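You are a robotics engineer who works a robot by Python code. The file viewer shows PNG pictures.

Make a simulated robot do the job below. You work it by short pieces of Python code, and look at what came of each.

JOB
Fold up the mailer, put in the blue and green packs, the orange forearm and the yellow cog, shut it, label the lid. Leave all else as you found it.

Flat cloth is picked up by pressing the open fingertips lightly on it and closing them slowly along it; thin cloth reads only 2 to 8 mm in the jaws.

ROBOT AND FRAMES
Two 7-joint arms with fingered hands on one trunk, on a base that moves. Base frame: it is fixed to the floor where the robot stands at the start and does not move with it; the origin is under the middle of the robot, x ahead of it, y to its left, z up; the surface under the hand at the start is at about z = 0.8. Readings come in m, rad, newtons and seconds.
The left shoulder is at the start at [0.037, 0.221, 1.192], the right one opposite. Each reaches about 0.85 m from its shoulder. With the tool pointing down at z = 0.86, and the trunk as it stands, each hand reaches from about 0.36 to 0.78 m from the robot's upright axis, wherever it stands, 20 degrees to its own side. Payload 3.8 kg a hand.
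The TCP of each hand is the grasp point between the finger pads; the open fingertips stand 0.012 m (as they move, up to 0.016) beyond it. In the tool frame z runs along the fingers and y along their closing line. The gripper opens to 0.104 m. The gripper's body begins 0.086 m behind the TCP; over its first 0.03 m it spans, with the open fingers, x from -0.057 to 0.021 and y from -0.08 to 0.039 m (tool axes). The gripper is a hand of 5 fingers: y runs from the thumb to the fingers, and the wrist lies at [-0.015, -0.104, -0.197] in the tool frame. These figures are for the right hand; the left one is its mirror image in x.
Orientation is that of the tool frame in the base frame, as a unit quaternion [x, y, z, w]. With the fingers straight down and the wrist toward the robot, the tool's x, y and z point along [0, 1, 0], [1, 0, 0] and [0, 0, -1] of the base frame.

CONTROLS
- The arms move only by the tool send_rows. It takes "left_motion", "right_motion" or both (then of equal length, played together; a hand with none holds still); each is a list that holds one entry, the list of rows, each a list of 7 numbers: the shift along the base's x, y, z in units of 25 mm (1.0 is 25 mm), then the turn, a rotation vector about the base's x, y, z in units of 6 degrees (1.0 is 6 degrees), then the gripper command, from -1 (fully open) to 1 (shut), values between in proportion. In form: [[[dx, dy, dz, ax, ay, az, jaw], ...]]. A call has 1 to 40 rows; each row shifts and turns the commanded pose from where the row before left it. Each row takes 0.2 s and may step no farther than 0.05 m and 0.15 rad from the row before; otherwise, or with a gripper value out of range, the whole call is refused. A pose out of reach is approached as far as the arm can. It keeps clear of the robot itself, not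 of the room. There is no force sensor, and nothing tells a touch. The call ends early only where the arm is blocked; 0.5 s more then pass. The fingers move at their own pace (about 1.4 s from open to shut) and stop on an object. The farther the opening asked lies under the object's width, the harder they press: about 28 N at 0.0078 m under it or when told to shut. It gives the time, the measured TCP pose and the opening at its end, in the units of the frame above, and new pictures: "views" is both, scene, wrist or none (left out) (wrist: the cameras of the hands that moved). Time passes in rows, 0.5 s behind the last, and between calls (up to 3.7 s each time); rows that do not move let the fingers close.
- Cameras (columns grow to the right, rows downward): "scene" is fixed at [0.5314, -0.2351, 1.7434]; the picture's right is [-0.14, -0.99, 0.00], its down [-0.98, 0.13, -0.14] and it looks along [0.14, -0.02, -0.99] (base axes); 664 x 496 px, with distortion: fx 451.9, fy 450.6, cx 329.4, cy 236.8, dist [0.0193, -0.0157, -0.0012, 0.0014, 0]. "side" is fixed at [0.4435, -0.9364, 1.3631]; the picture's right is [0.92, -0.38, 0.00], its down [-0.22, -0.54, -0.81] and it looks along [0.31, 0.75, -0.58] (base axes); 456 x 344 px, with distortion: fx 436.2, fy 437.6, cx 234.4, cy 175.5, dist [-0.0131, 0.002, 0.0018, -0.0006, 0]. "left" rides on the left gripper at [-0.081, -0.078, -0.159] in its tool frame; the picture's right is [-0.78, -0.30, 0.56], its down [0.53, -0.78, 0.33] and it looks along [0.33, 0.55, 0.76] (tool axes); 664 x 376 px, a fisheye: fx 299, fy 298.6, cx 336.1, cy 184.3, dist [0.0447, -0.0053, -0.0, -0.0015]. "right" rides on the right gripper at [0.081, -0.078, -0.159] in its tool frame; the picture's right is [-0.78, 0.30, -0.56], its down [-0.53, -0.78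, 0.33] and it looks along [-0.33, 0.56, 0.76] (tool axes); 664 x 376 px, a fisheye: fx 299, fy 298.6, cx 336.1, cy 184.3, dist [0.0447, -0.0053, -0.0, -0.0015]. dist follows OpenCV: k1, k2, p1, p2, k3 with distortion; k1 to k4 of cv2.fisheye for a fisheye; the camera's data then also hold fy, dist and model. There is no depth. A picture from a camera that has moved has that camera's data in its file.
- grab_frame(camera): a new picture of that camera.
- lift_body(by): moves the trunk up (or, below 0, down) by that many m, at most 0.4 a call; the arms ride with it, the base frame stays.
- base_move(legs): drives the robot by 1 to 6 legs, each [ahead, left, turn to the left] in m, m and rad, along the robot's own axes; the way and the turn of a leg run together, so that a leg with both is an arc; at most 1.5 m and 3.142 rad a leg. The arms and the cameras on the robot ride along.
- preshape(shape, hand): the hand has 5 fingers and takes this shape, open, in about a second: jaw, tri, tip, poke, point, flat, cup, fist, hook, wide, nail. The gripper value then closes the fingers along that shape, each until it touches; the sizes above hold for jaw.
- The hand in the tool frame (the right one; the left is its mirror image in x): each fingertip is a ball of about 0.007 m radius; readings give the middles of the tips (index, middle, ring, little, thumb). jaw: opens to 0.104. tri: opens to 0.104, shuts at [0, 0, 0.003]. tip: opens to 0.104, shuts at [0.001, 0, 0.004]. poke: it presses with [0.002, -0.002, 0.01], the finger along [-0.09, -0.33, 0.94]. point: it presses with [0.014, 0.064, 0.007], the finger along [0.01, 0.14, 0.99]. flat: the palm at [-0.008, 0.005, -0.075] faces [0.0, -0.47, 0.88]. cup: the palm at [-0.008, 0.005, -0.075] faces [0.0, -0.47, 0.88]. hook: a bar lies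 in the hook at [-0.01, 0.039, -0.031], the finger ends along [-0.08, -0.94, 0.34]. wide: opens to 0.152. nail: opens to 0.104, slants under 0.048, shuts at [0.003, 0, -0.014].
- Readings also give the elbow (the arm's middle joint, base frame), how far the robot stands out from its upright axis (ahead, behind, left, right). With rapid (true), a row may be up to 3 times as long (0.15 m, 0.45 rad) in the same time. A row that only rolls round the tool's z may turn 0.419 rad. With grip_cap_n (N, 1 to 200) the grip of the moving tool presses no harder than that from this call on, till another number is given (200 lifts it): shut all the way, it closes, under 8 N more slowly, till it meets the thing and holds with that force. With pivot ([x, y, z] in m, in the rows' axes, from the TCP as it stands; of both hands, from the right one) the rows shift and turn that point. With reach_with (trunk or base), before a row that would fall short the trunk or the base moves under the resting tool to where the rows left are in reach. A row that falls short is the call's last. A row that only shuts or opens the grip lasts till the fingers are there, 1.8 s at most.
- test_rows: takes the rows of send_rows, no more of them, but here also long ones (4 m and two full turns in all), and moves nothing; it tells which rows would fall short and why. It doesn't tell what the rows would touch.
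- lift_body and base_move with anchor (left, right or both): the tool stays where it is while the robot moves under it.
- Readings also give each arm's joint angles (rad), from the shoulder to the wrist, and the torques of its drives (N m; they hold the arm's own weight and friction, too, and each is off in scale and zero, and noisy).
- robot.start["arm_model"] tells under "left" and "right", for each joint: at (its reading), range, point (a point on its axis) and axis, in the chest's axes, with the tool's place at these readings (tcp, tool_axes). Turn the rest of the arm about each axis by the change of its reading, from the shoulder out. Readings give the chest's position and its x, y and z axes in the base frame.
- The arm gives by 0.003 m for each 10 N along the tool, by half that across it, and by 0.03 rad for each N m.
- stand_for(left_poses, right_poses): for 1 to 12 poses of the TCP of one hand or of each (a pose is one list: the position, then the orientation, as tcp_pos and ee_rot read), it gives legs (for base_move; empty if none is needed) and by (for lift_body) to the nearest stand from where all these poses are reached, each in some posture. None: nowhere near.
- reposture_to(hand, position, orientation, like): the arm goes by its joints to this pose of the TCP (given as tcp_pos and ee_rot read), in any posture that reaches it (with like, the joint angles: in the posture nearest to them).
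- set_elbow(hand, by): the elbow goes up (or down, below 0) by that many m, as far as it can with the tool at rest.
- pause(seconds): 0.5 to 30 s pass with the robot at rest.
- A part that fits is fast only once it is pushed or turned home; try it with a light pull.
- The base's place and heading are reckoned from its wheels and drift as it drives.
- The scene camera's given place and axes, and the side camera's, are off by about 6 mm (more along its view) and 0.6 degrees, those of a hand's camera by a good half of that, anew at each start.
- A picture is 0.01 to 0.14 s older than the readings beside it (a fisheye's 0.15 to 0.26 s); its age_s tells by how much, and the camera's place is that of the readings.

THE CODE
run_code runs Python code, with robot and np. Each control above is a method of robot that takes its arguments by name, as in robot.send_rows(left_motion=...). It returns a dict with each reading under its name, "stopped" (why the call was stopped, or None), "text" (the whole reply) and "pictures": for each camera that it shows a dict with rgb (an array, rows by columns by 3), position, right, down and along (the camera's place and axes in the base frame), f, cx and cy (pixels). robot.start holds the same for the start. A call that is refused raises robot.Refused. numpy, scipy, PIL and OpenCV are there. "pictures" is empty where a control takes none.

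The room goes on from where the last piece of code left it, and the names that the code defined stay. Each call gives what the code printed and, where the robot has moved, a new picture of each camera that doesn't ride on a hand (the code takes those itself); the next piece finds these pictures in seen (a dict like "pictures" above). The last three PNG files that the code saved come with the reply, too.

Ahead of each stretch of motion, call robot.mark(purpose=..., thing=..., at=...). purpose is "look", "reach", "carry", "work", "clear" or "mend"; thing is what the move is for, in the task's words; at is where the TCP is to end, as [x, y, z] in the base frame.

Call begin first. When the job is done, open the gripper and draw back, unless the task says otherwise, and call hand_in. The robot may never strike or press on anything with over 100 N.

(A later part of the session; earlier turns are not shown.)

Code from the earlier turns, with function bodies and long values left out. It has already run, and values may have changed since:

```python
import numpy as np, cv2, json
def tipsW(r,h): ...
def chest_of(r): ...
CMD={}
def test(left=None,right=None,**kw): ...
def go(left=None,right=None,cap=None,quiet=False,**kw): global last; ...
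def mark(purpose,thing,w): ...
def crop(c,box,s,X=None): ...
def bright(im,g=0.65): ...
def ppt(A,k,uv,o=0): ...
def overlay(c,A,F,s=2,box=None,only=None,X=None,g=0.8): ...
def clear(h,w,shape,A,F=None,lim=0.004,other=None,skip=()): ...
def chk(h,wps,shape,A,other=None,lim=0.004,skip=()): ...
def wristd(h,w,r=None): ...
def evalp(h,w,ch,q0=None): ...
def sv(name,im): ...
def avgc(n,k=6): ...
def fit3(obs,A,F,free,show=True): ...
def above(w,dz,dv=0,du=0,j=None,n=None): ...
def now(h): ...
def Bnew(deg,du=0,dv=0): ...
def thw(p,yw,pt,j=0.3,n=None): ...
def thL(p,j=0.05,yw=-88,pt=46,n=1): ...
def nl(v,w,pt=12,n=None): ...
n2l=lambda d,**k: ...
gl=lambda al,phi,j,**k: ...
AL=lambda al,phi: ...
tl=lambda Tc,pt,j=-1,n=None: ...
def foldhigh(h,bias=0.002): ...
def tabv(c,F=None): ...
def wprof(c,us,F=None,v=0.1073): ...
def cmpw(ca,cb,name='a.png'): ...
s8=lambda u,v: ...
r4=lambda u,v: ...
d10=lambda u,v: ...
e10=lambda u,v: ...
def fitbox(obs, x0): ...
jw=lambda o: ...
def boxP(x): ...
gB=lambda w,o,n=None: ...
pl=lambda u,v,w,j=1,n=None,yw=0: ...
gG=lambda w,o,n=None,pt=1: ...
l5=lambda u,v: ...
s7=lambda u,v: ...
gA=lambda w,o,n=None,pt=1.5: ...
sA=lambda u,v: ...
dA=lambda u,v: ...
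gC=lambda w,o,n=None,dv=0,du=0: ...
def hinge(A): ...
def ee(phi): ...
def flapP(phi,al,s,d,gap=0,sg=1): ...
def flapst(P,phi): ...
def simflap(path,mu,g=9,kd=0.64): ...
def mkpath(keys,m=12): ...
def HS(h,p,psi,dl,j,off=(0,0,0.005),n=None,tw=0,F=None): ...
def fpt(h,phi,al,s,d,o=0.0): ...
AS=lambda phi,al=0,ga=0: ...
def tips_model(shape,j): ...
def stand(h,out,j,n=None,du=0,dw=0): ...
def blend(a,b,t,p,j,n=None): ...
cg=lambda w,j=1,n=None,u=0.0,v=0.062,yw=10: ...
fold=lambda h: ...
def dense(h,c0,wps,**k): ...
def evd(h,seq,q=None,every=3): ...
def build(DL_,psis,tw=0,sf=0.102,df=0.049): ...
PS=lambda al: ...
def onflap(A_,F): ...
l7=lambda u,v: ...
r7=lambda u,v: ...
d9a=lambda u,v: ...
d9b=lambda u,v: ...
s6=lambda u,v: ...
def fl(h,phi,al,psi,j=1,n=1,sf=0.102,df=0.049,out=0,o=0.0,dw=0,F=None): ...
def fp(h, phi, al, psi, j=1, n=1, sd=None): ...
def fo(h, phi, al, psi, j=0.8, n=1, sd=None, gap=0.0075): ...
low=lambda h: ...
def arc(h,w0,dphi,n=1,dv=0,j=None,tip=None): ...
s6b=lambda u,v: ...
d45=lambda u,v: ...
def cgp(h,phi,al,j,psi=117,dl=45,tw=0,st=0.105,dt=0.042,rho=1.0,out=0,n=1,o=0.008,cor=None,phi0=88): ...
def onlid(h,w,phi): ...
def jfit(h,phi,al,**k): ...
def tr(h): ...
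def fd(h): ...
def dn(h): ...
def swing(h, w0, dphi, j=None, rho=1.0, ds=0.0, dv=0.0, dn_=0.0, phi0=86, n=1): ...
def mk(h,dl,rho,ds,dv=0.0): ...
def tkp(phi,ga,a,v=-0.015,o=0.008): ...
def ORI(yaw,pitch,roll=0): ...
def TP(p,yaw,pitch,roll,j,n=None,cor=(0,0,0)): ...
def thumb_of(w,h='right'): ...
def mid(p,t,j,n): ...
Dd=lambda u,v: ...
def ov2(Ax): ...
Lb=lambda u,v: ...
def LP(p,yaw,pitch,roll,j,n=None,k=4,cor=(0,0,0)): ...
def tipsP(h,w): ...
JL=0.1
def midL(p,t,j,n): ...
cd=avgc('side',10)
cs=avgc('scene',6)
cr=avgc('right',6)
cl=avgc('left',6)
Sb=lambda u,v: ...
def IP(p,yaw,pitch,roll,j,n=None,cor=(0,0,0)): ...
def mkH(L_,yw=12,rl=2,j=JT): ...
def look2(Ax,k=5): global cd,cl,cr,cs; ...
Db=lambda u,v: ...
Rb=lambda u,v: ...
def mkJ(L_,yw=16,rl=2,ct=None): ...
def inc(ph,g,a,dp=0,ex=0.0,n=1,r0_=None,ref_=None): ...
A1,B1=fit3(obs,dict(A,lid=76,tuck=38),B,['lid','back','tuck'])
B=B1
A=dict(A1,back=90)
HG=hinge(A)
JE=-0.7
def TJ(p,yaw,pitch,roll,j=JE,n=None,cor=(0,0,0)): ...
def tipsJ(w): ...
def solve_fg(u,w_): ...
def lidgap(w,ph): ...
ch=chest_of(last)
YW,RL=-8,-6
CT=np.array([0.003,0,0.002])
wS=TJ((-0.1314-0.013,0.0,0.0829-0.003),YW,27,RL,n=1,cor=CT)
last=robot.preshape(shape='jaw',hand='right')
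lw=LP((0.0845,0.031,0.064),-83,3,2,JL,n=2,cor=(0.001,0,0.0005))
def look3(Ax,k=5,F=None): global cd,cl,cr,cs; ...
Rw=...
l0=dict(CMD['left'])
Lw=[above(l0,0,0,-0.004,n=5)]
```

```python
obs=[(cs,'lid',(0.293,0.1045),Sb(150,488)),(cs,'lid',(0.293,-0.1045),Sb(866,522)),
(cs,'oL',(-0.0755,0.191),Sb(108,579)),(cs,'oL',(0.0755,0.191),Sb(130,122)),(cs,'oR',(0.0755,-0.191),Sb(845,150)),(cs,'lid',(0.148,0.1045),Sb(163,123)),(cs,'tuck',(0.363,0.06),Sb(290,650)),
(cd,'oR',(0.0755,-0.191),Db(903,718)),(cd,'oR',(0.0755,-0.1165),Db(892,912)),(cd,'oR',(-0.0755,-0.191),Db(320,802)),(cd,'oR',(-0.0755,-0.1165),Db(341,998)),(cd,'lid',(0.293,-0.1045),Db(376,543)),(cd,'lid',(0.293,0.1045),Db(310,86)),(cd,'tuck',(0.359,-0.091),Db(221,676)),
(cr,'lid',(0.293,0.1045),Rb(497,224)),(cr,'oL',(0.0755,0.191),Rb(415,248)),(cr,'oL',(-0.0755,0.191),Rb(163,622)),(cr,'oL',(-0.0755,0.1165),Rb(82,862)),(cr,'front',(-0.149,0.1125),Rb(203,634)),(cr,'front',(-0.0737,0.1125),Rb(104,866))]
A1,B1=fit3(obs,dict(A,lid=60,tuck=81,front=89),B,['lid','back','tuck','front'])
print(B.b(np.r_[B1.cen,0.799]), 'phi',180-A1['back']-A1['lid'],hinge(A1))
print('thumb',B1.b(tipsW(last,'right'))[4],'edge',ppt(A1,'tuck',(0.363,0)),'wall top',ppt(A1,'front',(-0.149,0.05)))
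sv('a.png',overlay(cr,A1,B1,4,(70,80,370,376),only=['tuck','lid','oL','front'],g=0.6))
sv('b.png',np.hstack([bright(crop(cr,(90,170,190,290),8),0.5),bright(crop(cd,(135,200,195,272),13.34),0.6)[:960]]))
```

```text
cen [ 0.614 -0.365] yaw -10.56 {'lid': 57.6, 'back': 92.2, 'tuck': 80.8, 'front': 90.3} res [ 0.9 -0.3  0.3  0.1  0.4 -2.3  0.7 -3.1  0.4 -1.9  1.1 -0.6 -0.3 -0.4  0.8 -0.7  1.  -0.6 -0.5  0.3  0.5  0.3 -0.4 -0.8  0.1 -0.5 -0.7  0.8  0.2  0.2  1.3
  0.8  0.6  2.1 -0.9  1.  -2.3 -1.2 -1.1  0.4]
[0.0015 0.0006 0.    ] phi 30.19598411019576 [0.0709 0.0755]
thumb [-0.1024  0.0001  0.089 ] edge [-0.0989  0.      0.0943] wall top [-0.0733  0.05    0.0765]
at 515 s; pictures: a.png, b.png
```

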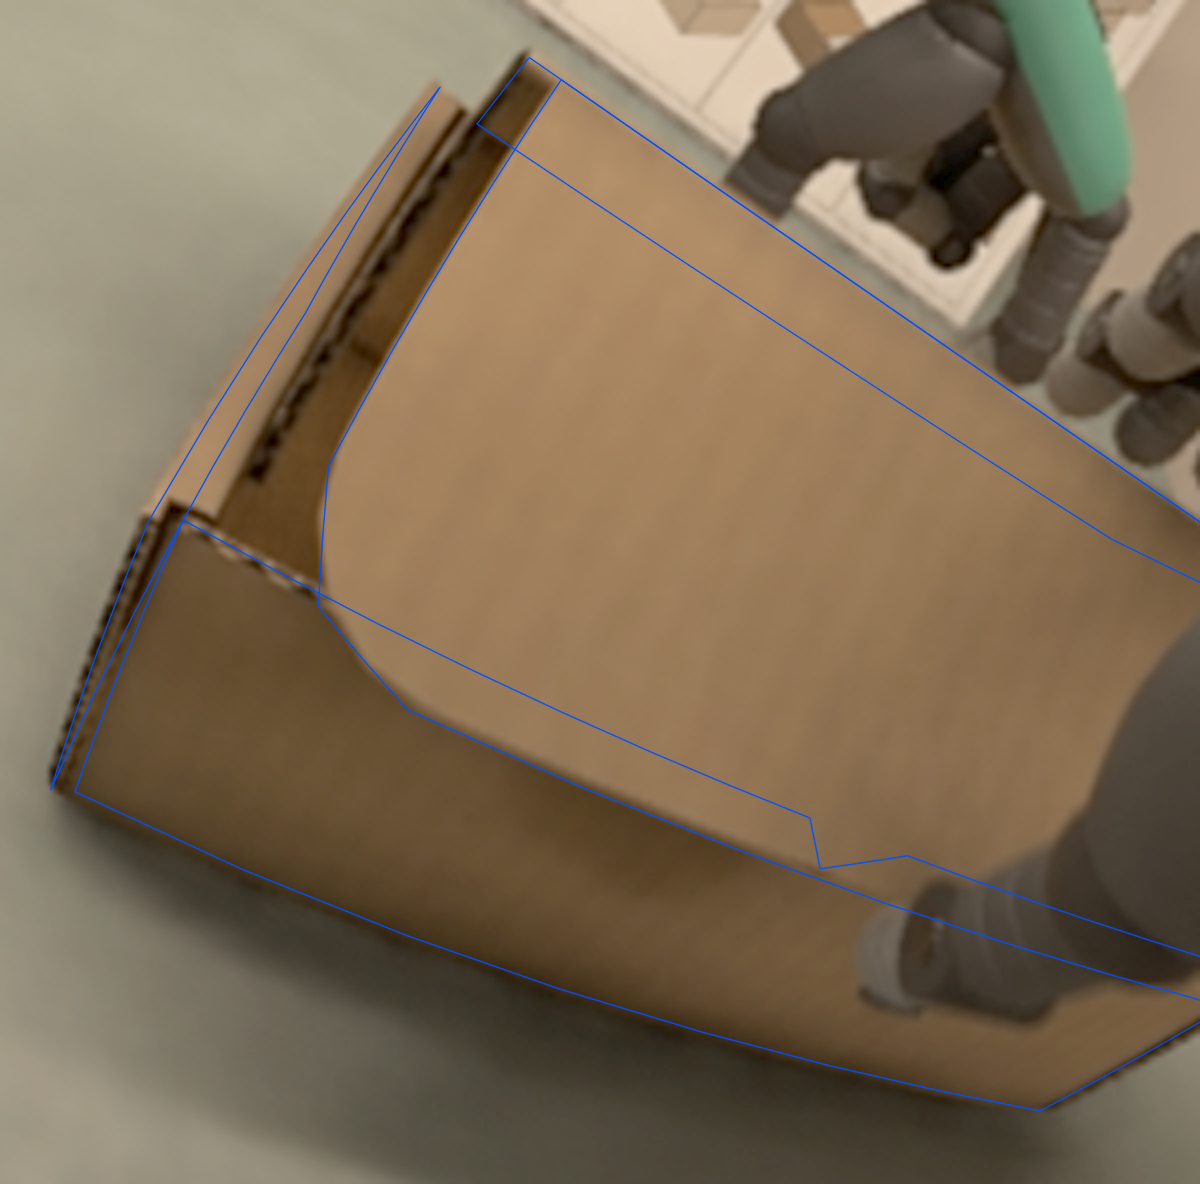

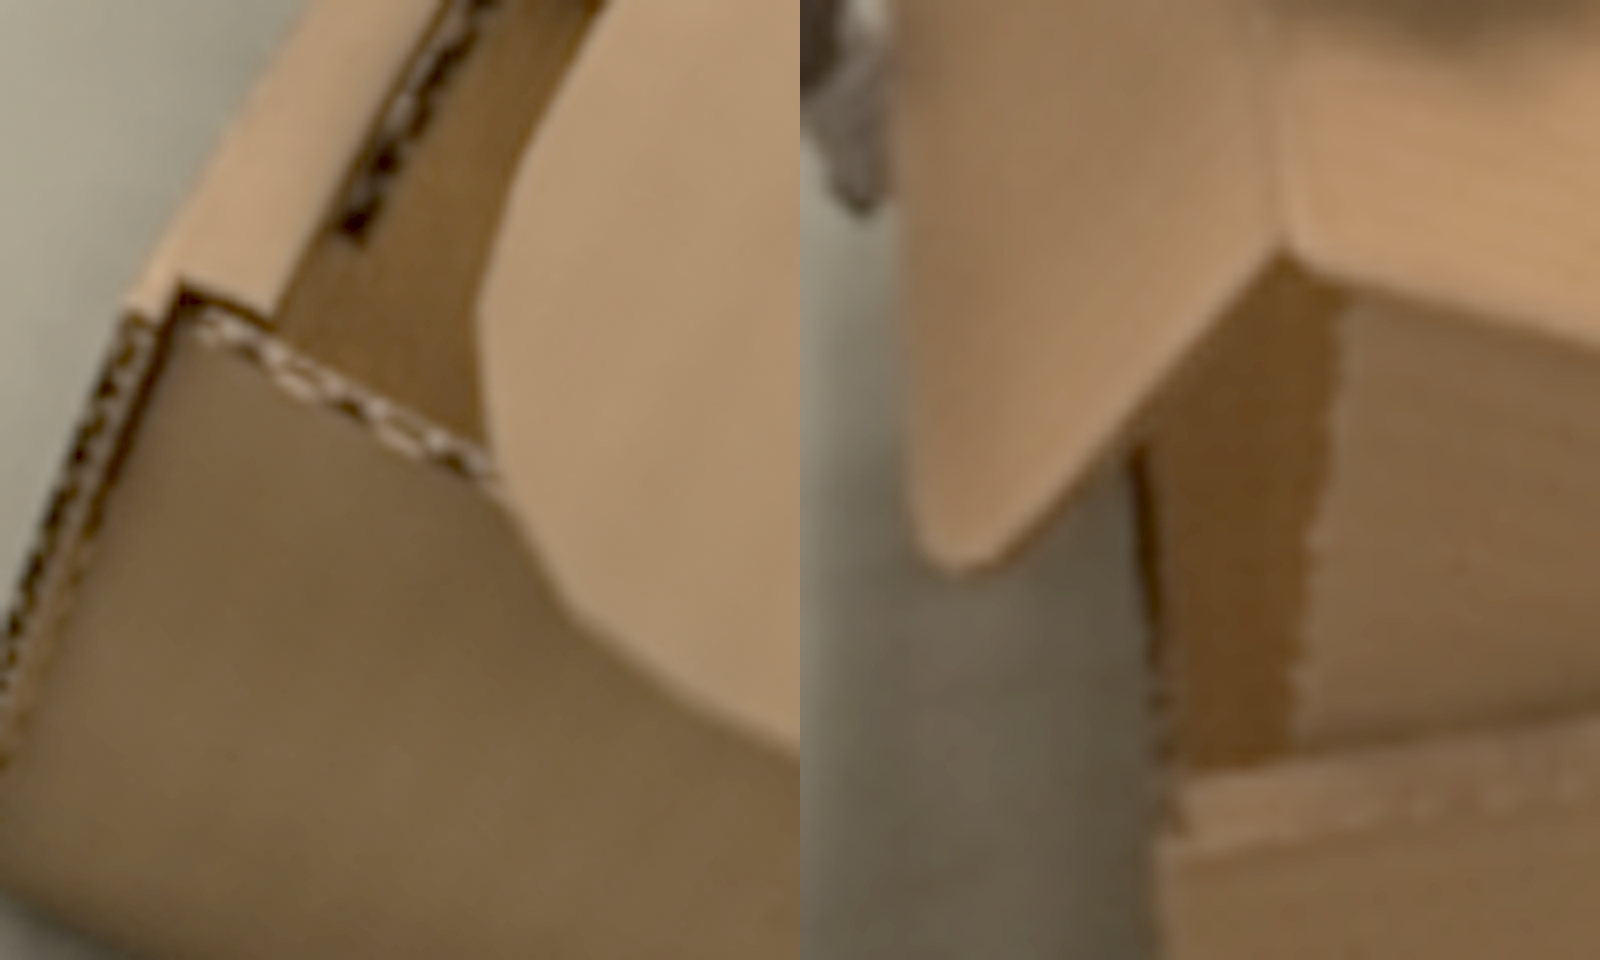

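```python
B=B1; A=dict(A1); HG=hinge(A); print(thumb_of(CMD['right']))
def edg(ph,g): return tkp(ph,g,0.07,0.0,0.0)
off=np.array([-0.0035,0,-0.0053]); cp=np.array([0.0065,0,0.002]); c0_=np.array([0.003,0,0.002])
E=[]; EA=[]
for ph,g,yw,pt,rl,f in ((34,92,-8,33,-6,1),(38.5,103,-7,32,-5,1.05),(39,88,-3,29,-3,0.7),(39,73,1,25,-1,0.4),(39,60,4,20,0,0.1)):
    E.append(TJ(edg(ph,g)+off,yw,pt,rl,n=1,cor=c0_+(cp-c0_)*f)); EA.append((ph,g))
E+= [TJ(edg(39,56)+[-0.014,0,-0.001],6,14,1,n=1,cor=c0_),TJ(edg(39,56)+[-0.008,0,0.014],7,7,2,n=1,cor=c0_),TJ(tkp(39,56,0.053,0,0.014),8,1,2,n=1,cor=c0_)]; EA+=[(39,56)]*3
FP=[(39,60,0.052,2),(39,75,0.0505,5),(39,90,0.049,9),(38,102,0.048,12),(37,111,0.047,14),(32,111,0.047,17),(27,110,0.047,20),(22,109,0.047,22)]
Fw=[TJ(tkp(ph,g,a,0,0.0088),8,pt,2,n=1) for ph,g,a,pt in FP]
ch=chest_of(last); q=None
for (ph,g),w in zip(EA+[f[:2] for f in FP],E+Fw):
    e=evalp('right',w,ch,q); q=e[3]
    print(f'{ph:.0f} {g:.0f} e{e[0]*1000:.0f} m{e[1]:.2f} j{e[2]}',tipsJ(w)[4].round(3),edg(ph,g).round(3),lidgap(w,ph)[1],clear('right',w,'jaw',AS(ph,88,g),other=(CMD['left'],'tri')))
test(None,E+Fw)
```

```text
[-0.0964 -0.0009  0.0892]
34 92 e0 m0.21 j3 [-0.083 -0.     0.094] [-0.086  0.     0.097] [0.1, 0.013] ['tuck:thT -7']
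38 103 e0 m0.22 j3 [-0.07  -0.     0.099] [-0.073  0.     0.103] [0.091, 0.018] ['tuck:thT -7']
39 88 e0 m0.13 j3 [-0.086  0.     0.111] [-0.088  0.     0.114] [0.105, 0.014] ['tuck:thT -6']
39 73 e0 m0.06 j3 [-0.099 -0.     0.124] [-0.1    0.     0.128] [0.116, 0.014] ['tuck:thT -6']
39 60 e0 m0.03 j3 [-0.107 -0.     0.138] [-0.107  0.     0.142] [0.123, 0.016] ['tuck:thT -6']
39 56 e2 m0.03 j3 [-0.12  -0.     0.147] [-0.109  0.     0.146] [0.13, 0.008] ['tuck:thT 2']
39 56 e0 m0.10 j3 [-0.114 -0.     0.162] [-0.109  0.     0.146] [0.125, 0.015] []
39 56 e0 m0.23 j3 [-0.094  0.     0.167] [-0.109  0.     0.146] [0.105, 0.023] []
39 60 e0 m0.23 j3 [-0.093 -0.     0.156] [-0.107  0.     0.142] [0.099, 0.017] ['tuck:thT -0']
39 75 e0 m0.22 j3 [-0.088 -0.     0.144] [-0.098  0.     0.126] [0.091, 0.015] ['tuck:thT -0', 'OTHER palm/cam 20']
39 90 e0 m0.21 j3 [-0.079 -0.     0.134] [-0.086  0.     0.112] [0.083, 0.018] ['tuck:thT -0', 'OTHER midM/palm 17']
38 102 e0 m0.21 j3 [-0.072 -0.     0.125] [-0.074  0.     0.102] [0.076, 0.02] ['tuck:thT -0', 'OTHER midM/palm 12']
37 111 e0 m0.22 j3 [-0.066 -0.     0.12 ] [-0.064  0.     0.095] [0.07, 0.023] ['tuck:thT -0', 'OTHER midM/palm 8']
32 111 e0 m0.20 j3 [-0.07   0.     0.108] [-0.065  0.     0.084] [0.067, 0.021] ['tuck:thT -0', 'OTHER ringM/palm 15']
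27 110 e0 m0.19 j3 [-0.073  0.     0.096] [-0.067  0.     0.072] [0.065, 0.018] ['tuck:thT -0']
22 109 e0 m0.19 j3 [-0.075 -0.     0.083] [-0.067  0.     0.06 ] [0.062, 0.014] ['front:thT 3', 'tuck:thT -0']
16 rows: every row is in reach
right fingertips at the last pose, as now bent (base frame): [[0.635, -0.349, 0.917], [0.634, -0.366, 0.917], [0.633, -0.383, 0.92], [0.626, -0.397, 0.934], [0.539, -0.35, 0.879]]
at 515 s; pictures: scene, side
```

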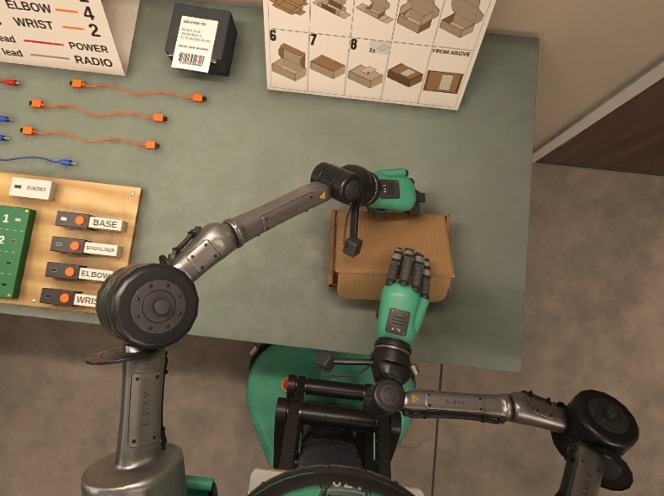

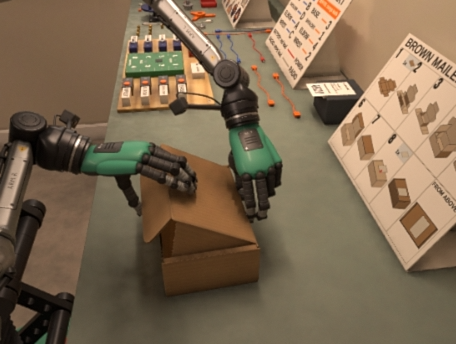

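```python
JF=-0.5
E=[]; EA=[]
for ph,g,yw,pt,rl,f in ((34,92,-8,33,-6,1),(38.5,103,-7,31,-5,1.05),(39,88,-4,26,-4,0.7),(39,73,-1,20,-3,0.4),(39,60,2,14,-2,0.1)):
    E.append(TJ(edg(ph,g)+off,yw,pt,rl,n=1,cor=c0_+(cp-c0_)*f)); EA.append((ph,g))
E+= [TJ(edg(39,56)+[-0.014,0,0.0],4,11,0,n=1,cor=c0_),TJ(edg(39,56)+[-0.008,0,0.015],6,5,2,-0.6,n=1,cor=c0_),TJ(tkp(39,56,0.053,0,0.014),8,0,3,JF,n=1,cor=c0_)]; EA+=[(39,56)]*3
FP=[(39,60,0.052,2),(39,75,0.0505,6),(39,90,0.049,10),(38,102,0.048,12),(37,111,0.047,13),(32,111,0.047,18),(27,110,0.047,22),(22,109,0.047,26)]
Fw=[TJ(tkp(ph,g,a,0,0.0088),8,pt,3,JF,n=1) for ph,g,a,pt in FP]
ch=chest_of(last); q=None
for (ph,g),w in zip(EA+[f[:2] for f in FP],E+Fw):
    e=evalp('right',w,ch,q); q=e[3]
    print(f'{ph:.0f} {g:.0f} e{e[0]*1000:.0f} m{e[1]:.2f} j{e[2]}',tipsJ(w)[4].round(3),lidgap(w,ph),[c for c in clear('right',w,'jaw',AS(ph,88,g),other=(CMD['left'],'tri')) if 'tuck:thT' not in c])
test(None,E+Fw)
```

```text
34 92 e0 m0.21 j3 [-0.083 -0.     0.094] [[0.097, 0.014], [0.1, 0.013], [0.106, 0.015]] []
38 103 e0 m0.22 j3 [-0.07  -0.     0.099] [[0.087, 0.018], [0.09, 0.017], [0.096, 0.019]] []
39 88 e0 m0.15 j3 [-0.086  0.     0.111] [[0.099, 0.012], [0.1, 0.012], [0.105, 0.014]] []
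39 73 e0 m0.10 j3 [-0.099 -0.     0.124] [[0.109, 0.009], [0.109, 0.01], [0.113, 0.013]] []
39 60 e0 m0.09 j3 [-0.107 -0.     0.138] [[0.116, 0.009], [0.115, 0.009], [0.118, 0.013]] []
39 56 e0 m0.06 j3 [-0.12   0.     0.148] [[0.128, 0.005], [0.126, 0.006], [0.128, 0.01]] []
39 56 e0 m0.11 j3 [-0.114 -0.     0.163] [[0.129, 0.01], [0.127, 0.01], [0.127, 0.014]] []
39 56 e0 m0.23 j3 [-0.094  0.     0.167] [[0.115, 0.015], [0.112, 0.015], [0.111, 0.02]] []
39 60 e0 m0.21 j3 [-0.093  0.     0.156] [[0.11, 0.01], [0.107, 0.01], [0.106, 0.015]] []
39 75 e0 m0.19 j3 [-0.088 -0.     0.144] [[0.102, 0.008], [0.099, 0.009], [0.099, 0.013]] []
39 90 e0 m0.18 j3 [-0.079 -0.     0.134] [[0.094, 0.01], [0.091, 0.011], [0.091, 0.015]] []
38 102 e0 m0.20 j3 [-0.072 -0.     0.125] [[0.085, 0.012], [0.082, 0.012], [0.082, 0.017]] []
37 111 e0 m0.21 j3 [-0.066 -0.     0.12 ] [[0.078, 0.013], [0.075, 0.014], [0.075, 0.018]] ['OTHER midM/palm 15']
32 111 e0 m0.18 j3 [-0.07   0.     0.108] [[0.078, 0.014], [0.075, 0.014], [0.074, 0.018]] []
27 110 e0 m0.16 j3 [-0.073  0.     0.096] [[0.078, 0.012], [0.074, 0.013], [0.074, 0.017]] []
22 109 e0 m0.16 j3 [-0.075 -0.     0.083] [[0.078, 0.011], [0.074, 0.011], [0.073, 0.015]] ['front:thT 3']
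16 rows: every row is in reach
right fingertips at the last pose, as now bent (base frame): [[0.627, -0.349, 0.922], [0.627, -0.366, 0.921], [0.626, -0.383, 0.924], [0.618, -0.397, 0.938], [0.534, -0.35, 0.877]]
at 515 s; pictures: scene, side
```

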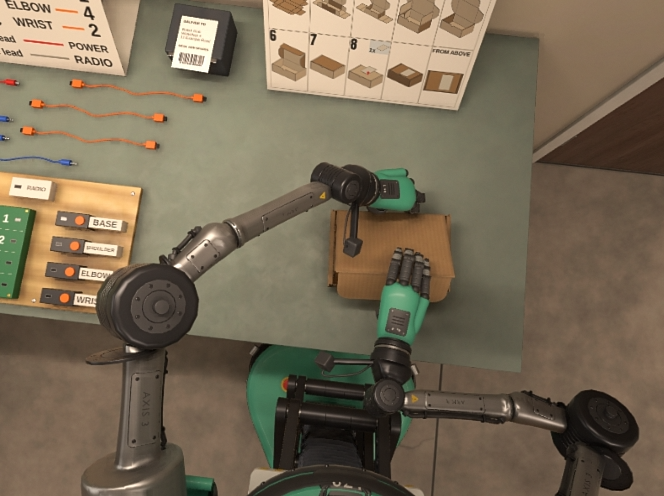

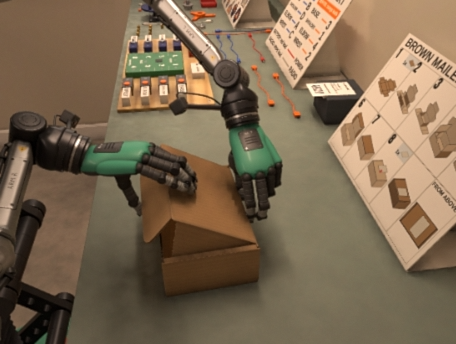

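```python
mark('work','front tuck of the mailer lid',E[5])
go(None,E[:2]+[dict(E[1],n=1)]+E[2:6],cap=30)
look3(AS(39,88,56))
```

```text
t 517.0 7 rows
right jaw tcp [-0.0712  0.0043  0.1587] ypr [ 4.2 11.1  0.4] err mm [-1.3  0.8 -1.5] deg [ 0.4 -0.1  0.2] w 0.0886
   idx [-0.0204  0.014   0.1641] mid [-0.0198 -0.0026  0.1647] thumb [-0.1212  0.0004  0.1456] | tool idx [0.0061, 0.0514, 0.0046] th [-0.0003, -0.0518, 0.0032]
   q [0.923, 0.798, -1.155, 2.468, 0.318, -1.602, 1.227] tau [8.49, 2.14, 4.87, 2.52, -0.87, 0.44, 0.0] elbow [-0.28 -0.33  0.25]
at 517 s; pictures: scene, side, a.png, b.png, c.png
```

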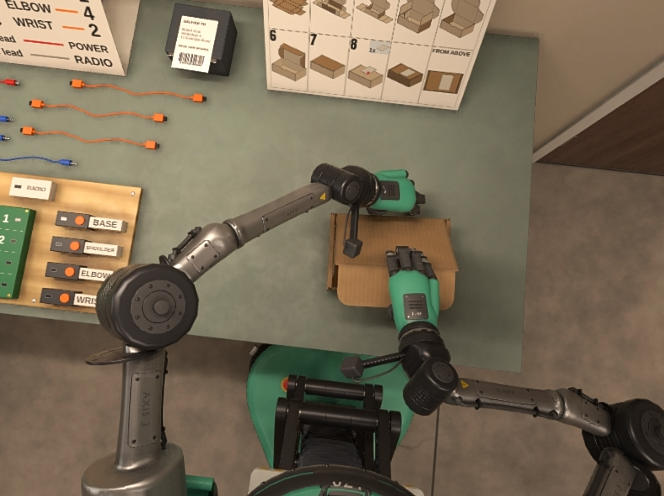

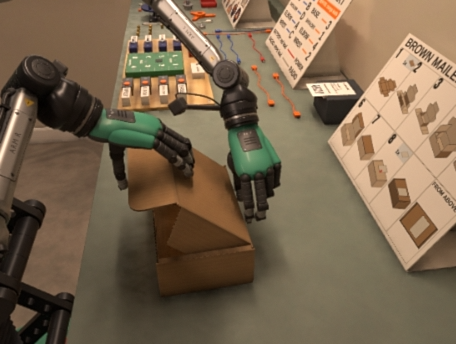

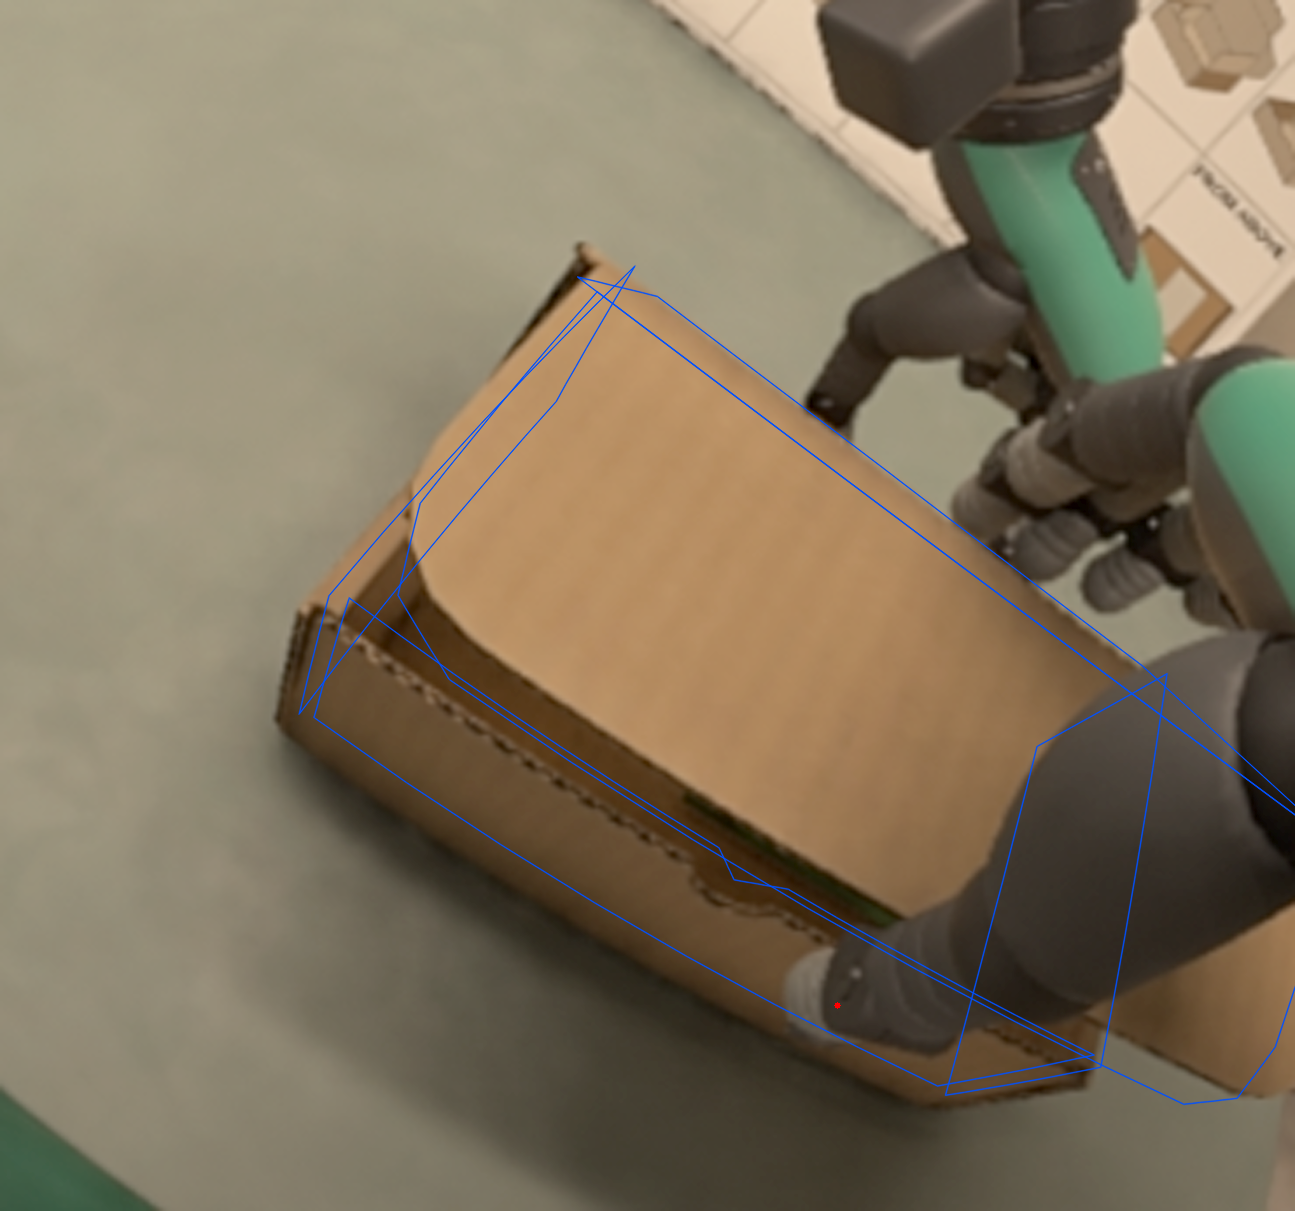

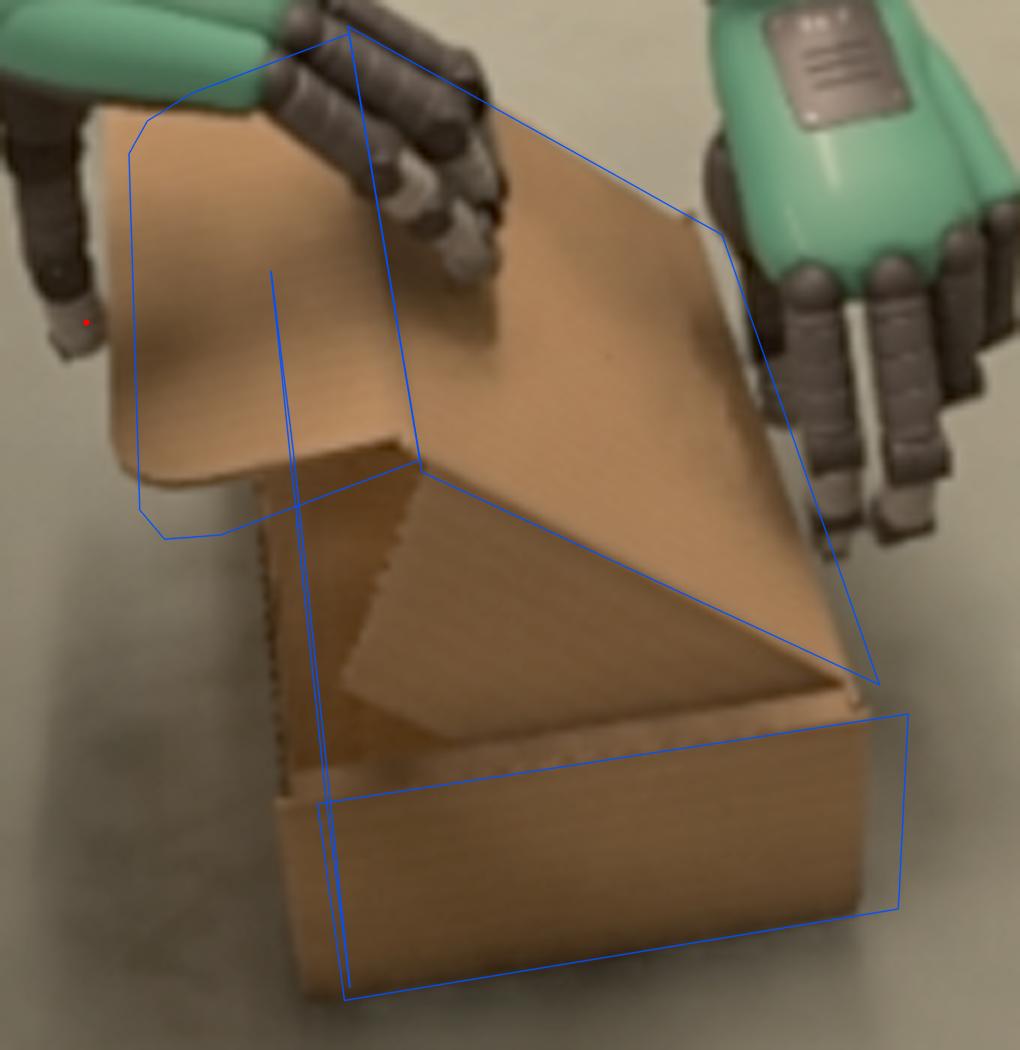

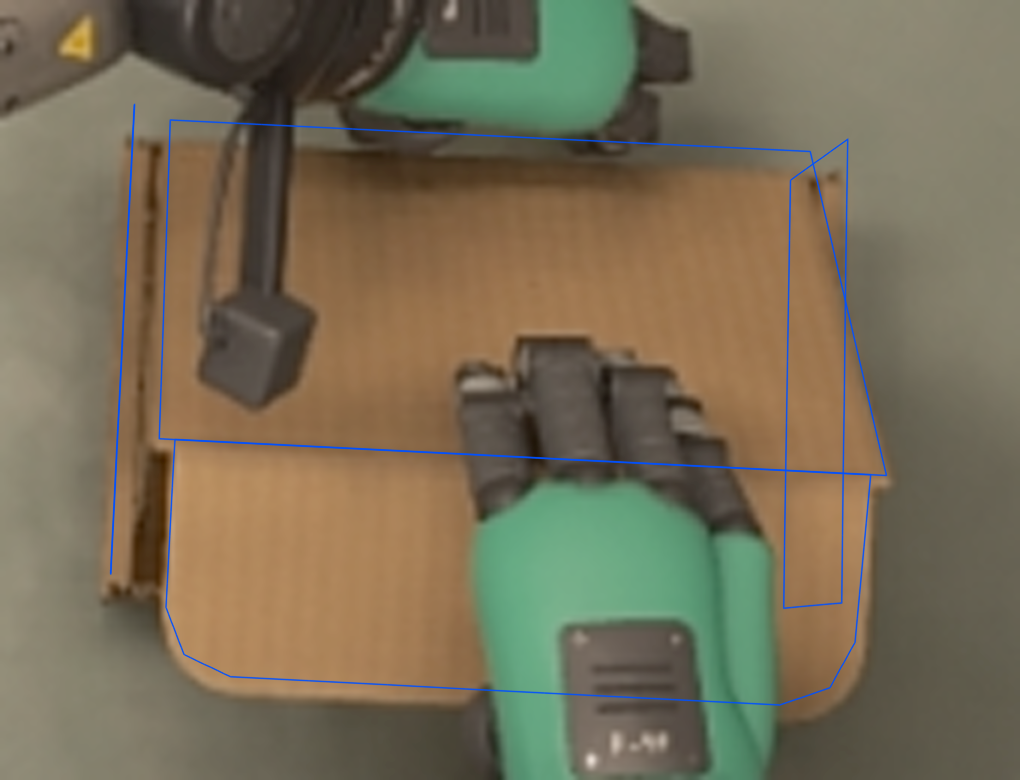

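```python
obs=[(cs,'lid',(0.293,0.1045),Sb(151,447)),(cs,'lid',(0.293,-0.1045),Sb(891,487)),
(cs,'oL',(-0.0755,0.191),Sb(102,595)),(cs,'oL',(0.0755,0.191),Sb(126,142)),(cs,'oR',(0.0755,-0.191),Sb(841,175)),(cs,'lid',(0.148,0.1045),Sb(161,143)),(cs,'tuck',(0.363,0.06),Sb(290,698)),
(cd,'oR',(0.0755,-0.191),Db(871,716)),(cd,'oR',(0.0755,-0.1165),Db(860,912)),(cd,'oR',(-0.0755,-0.191),Db(279,803)),(cd,'oR',(-0.0755,-0.1165),Db(305,998)),(cd,'lid',(0.293,-0.1045),Db(404,446)),(cd,'tuck',(0.357,-0.094),Db(137,480)),(cd,'dR',(0.2645,-0.17),Db(340,688)),
(cr,'lid',(0.293,0.1045),Rb(582,245)),(cr,'oL',(-0.0755,0.191),Rb(299,608)),(cr,'oL',(-0.0755,0.1165),Rb(277,720)),(cr,'front',(-0.149,0.1125),Rb(325,616)),(cr,'front',(-0.149,-0.1125),Rb(1086,1066)),(cr,'front',(-0.149,0.01),Rb(688,862)),(cr,'tuck',(0.357,0.094),Rb(418,583))]
A1,B1=fit3(obs,dict(A,lid=47,tuck=49,front=89),B,['lid','back','tuck','front','dR'])
PH=180-A1['back']-A1['lid']; print(B.b(np.r_[B1.cen,0.799]), 'phi',PH,hinge(A1))
print('thumb',B1.b(tipsW(last,'right'))[4],'edge',ppt(A1,'tuck',(0.363,0)),'wall top',ppt(A1,'front',(-0.149,0.05)),'L',B1.b(tipsW(last,'left'))[[0,4]])
T=B1.b(tipsW(last,'right')); e1,e2=ee(PH); q=T[:,[0,2]]-hinge(A1); print(np.c_[q@e1,T[:,1],q@e2].round(4).tolist())
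sv('a.png',overlay(cr,A1,B1,3.5,(60,30,430,376),only=['tuck','lid','oL','front'],g=0.6))
sv('b.png',overlay(cd,A1,B1,6,(110,130,280,305),only=['tuck','lid','oR','front'],g=0.7))
```

```text
cen [ 0.6059 -0.3623] yaw -10.65 {'lid': 44.3, 'back': 92.6, 'tuck': 56.8, 'front': 91.9, 'dR': 83.5} res [ 0.6 -0.8 -0.3 -1.1  0.5 -0.7  0.6 -2.3  0.4 -1.7  0.7  0.4  1.1 -1.3  0.5 -0.1  1.1 -0.2  0.5  0.3  1.   0.5  0.8 -0.5  1.1  3.3 -0.8  0.2  0.1  0.7  0.9
  2.7  0.4  3.7  0.9 -0.8 -0.1  2.3  4.5  1.3 -7.1 -4.6]
[-0.0084  0.0012  0.    ] phi 43.15671918918382 [0.0704 0.0755]
thumb [-0.1128 -0.001   0.1456] edge [-0.1034  0.      0.1581] wall top [-0.0712  0.05    0.0765] L [[ 0.0861 -0.0344  0.0647]
 [ 0.0871  0.0276  0.0631]]
[[0.1207, 0.0128, -0.0083], [0.1207, -0.0038, -0.0091], [0.1224, -0.021, -0.0131], [0.1344, -0.0365, -0.022], [0.1816, -0.001, 0.0742]]
at 517 s; pictures: a.png, b.png
```

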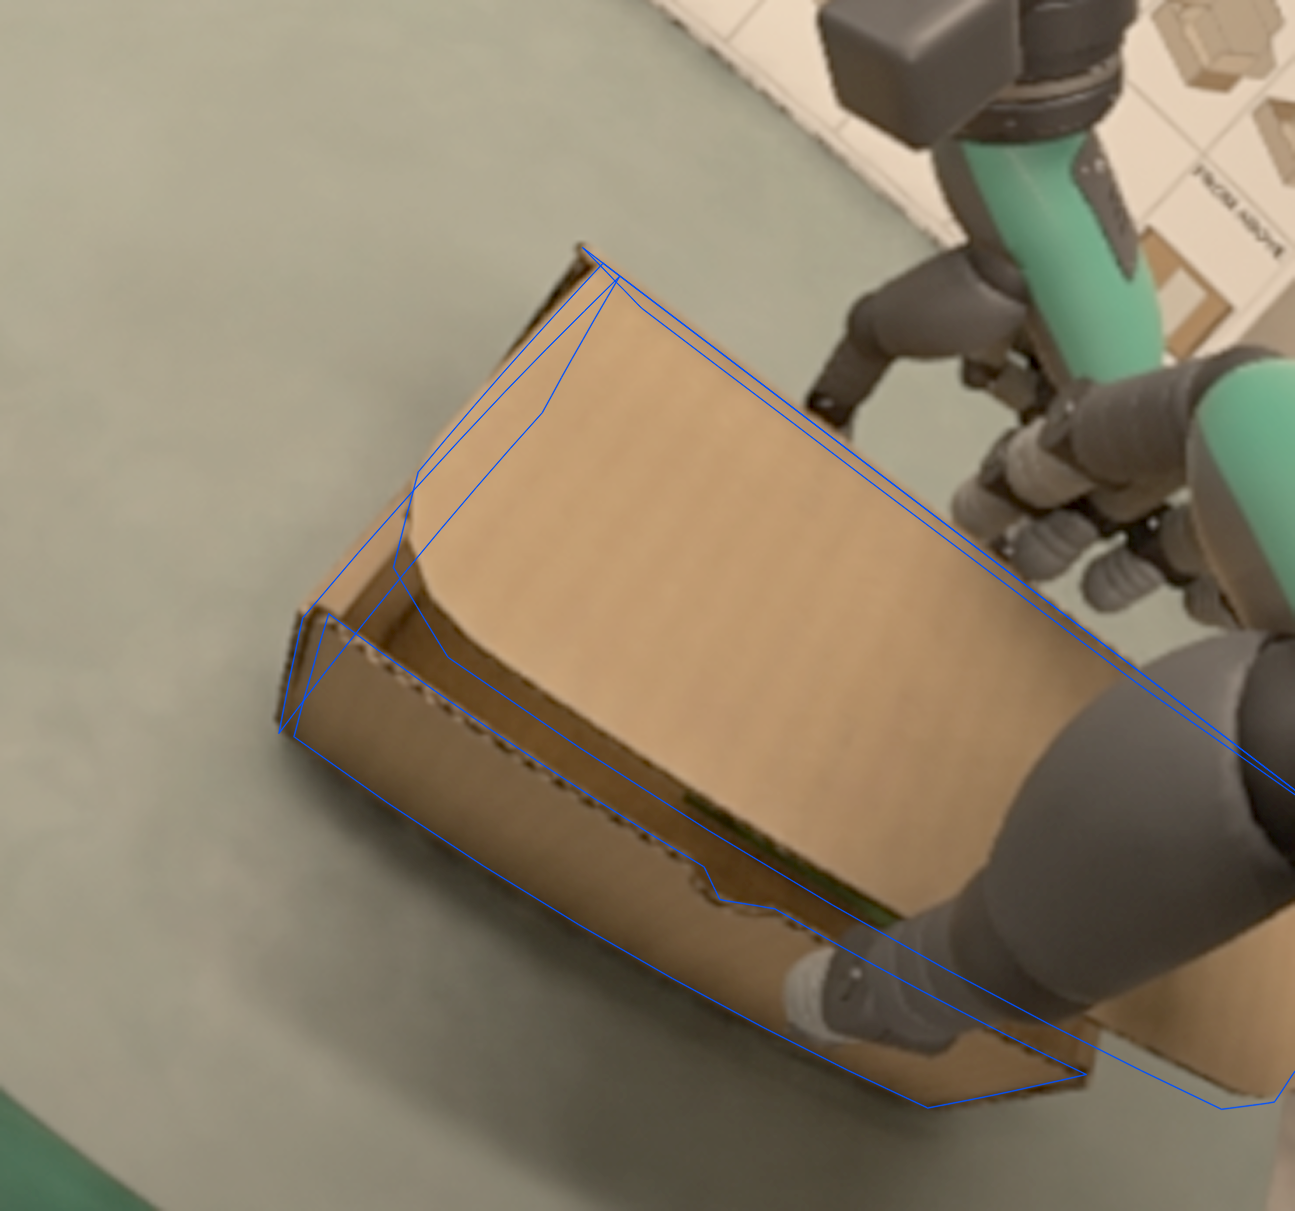

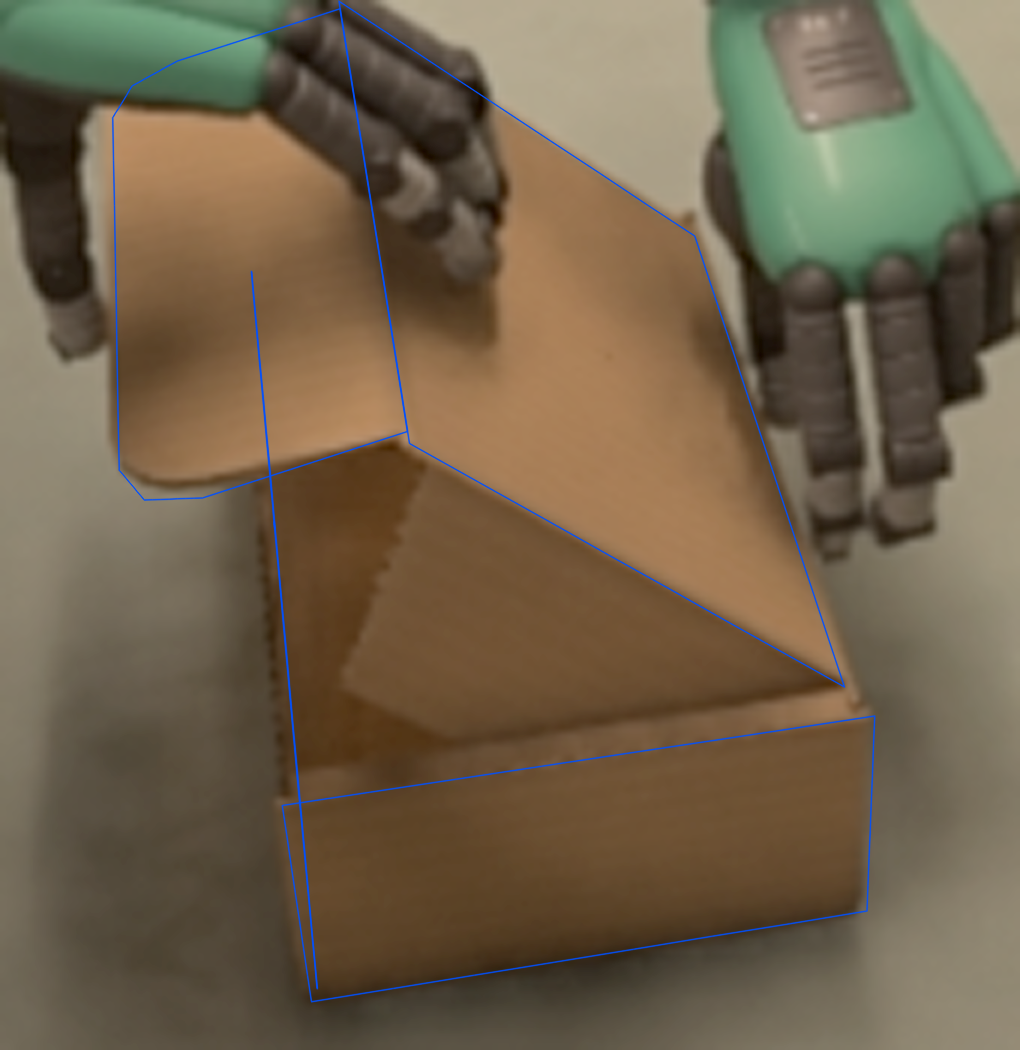

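```python
B=B1; A=dict(A1,back=91,front=90.5); HG=np.array([0.0704,0.0755]); c0_=np.array([0.002,0,0.0015])
Rw=[TJ((-0.119,0,0.161),4,10,0,JE,n=1,cor=c0_),TJ((-0.112,0,0.181),6,5,2,-0.6,n=1,cor=c0_),TJ(tkp(42.7,54,0.053,0,0.014),8,-1,3,JF,n=1,cor=c0_)]
chk('right',Rw,'jaw',dict(A1,tuck=54),other=(CMD['left'],'tri'),lim=0.003)
FP=[(41.5,61,0.052,1,0.3,0.073),(39.5,75,0.0505,5,0.7,0.0765),(38,89,0.049,9,1.1,0.0775),(37,103,0.048,13,1.4,0.078)]
def face(ph,g,a,pt,f,hu,n=1):
    global HG
    h0=HG; HG=np.array([hu,0.0755]); p=tkp(ph,g,a,0,0.0088); HG=h0
    return TJ(p,8,pt,3,JF,n=n,cor=c0_+f*np.array([0.004,0,0.0003]))
Fw=[face(*x) for x in FP]
for w in Fw: print(tipsJ(w)[4].round(4),[c for c in clear('right',w,'jaw',AS(37,88,100),other=(CMD['left'],'tri')) if 'OTH' in c])
mark('work','front tuck of the mailer lid',Fw[-1])
go(None,Rw+Fw,cap=30)
HG=np.array([0.078,0.0755]); look3(dict(A,back=86.7,lid=180-37-86.7,tuck=103))
```

```text
[-0.0844 -0.      0.1641] []
[-0.0768  0.      0.1473] []
[-0.068   0.      0.1341] []
[-0.0578 -0.      0.1244] ['OTHER midM/palm 15']
t 518.8 7 rows
right jaw tcp [-0.0176  0.0073  0.1351] ypr [ 8.8 12.9  3.4] err mm [-3.9  1.2 -1.9] deg [0.4 0.2 0.1] w 0.0811
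   idx [0.0266 0.0197 0.1417] mid [0.029  0.0028 0.1406] thumb [-0.0733  0.0017  0.121 ] | tool idx [0.006, 0.0458, 0.004] th [0.0021, -0.0577, 0.0014]
   q [0.869, 0.813, -1.121, 2.313, 0.314, -1.339, 1.14] tau [9.77, 4.58, 5.98, 1.5, -1.72, 0.38, -0.12] elbow [-0.28 -0.34  0.25]
at 520 s; pictures: scene, side, a.png, b.png, c.png
```

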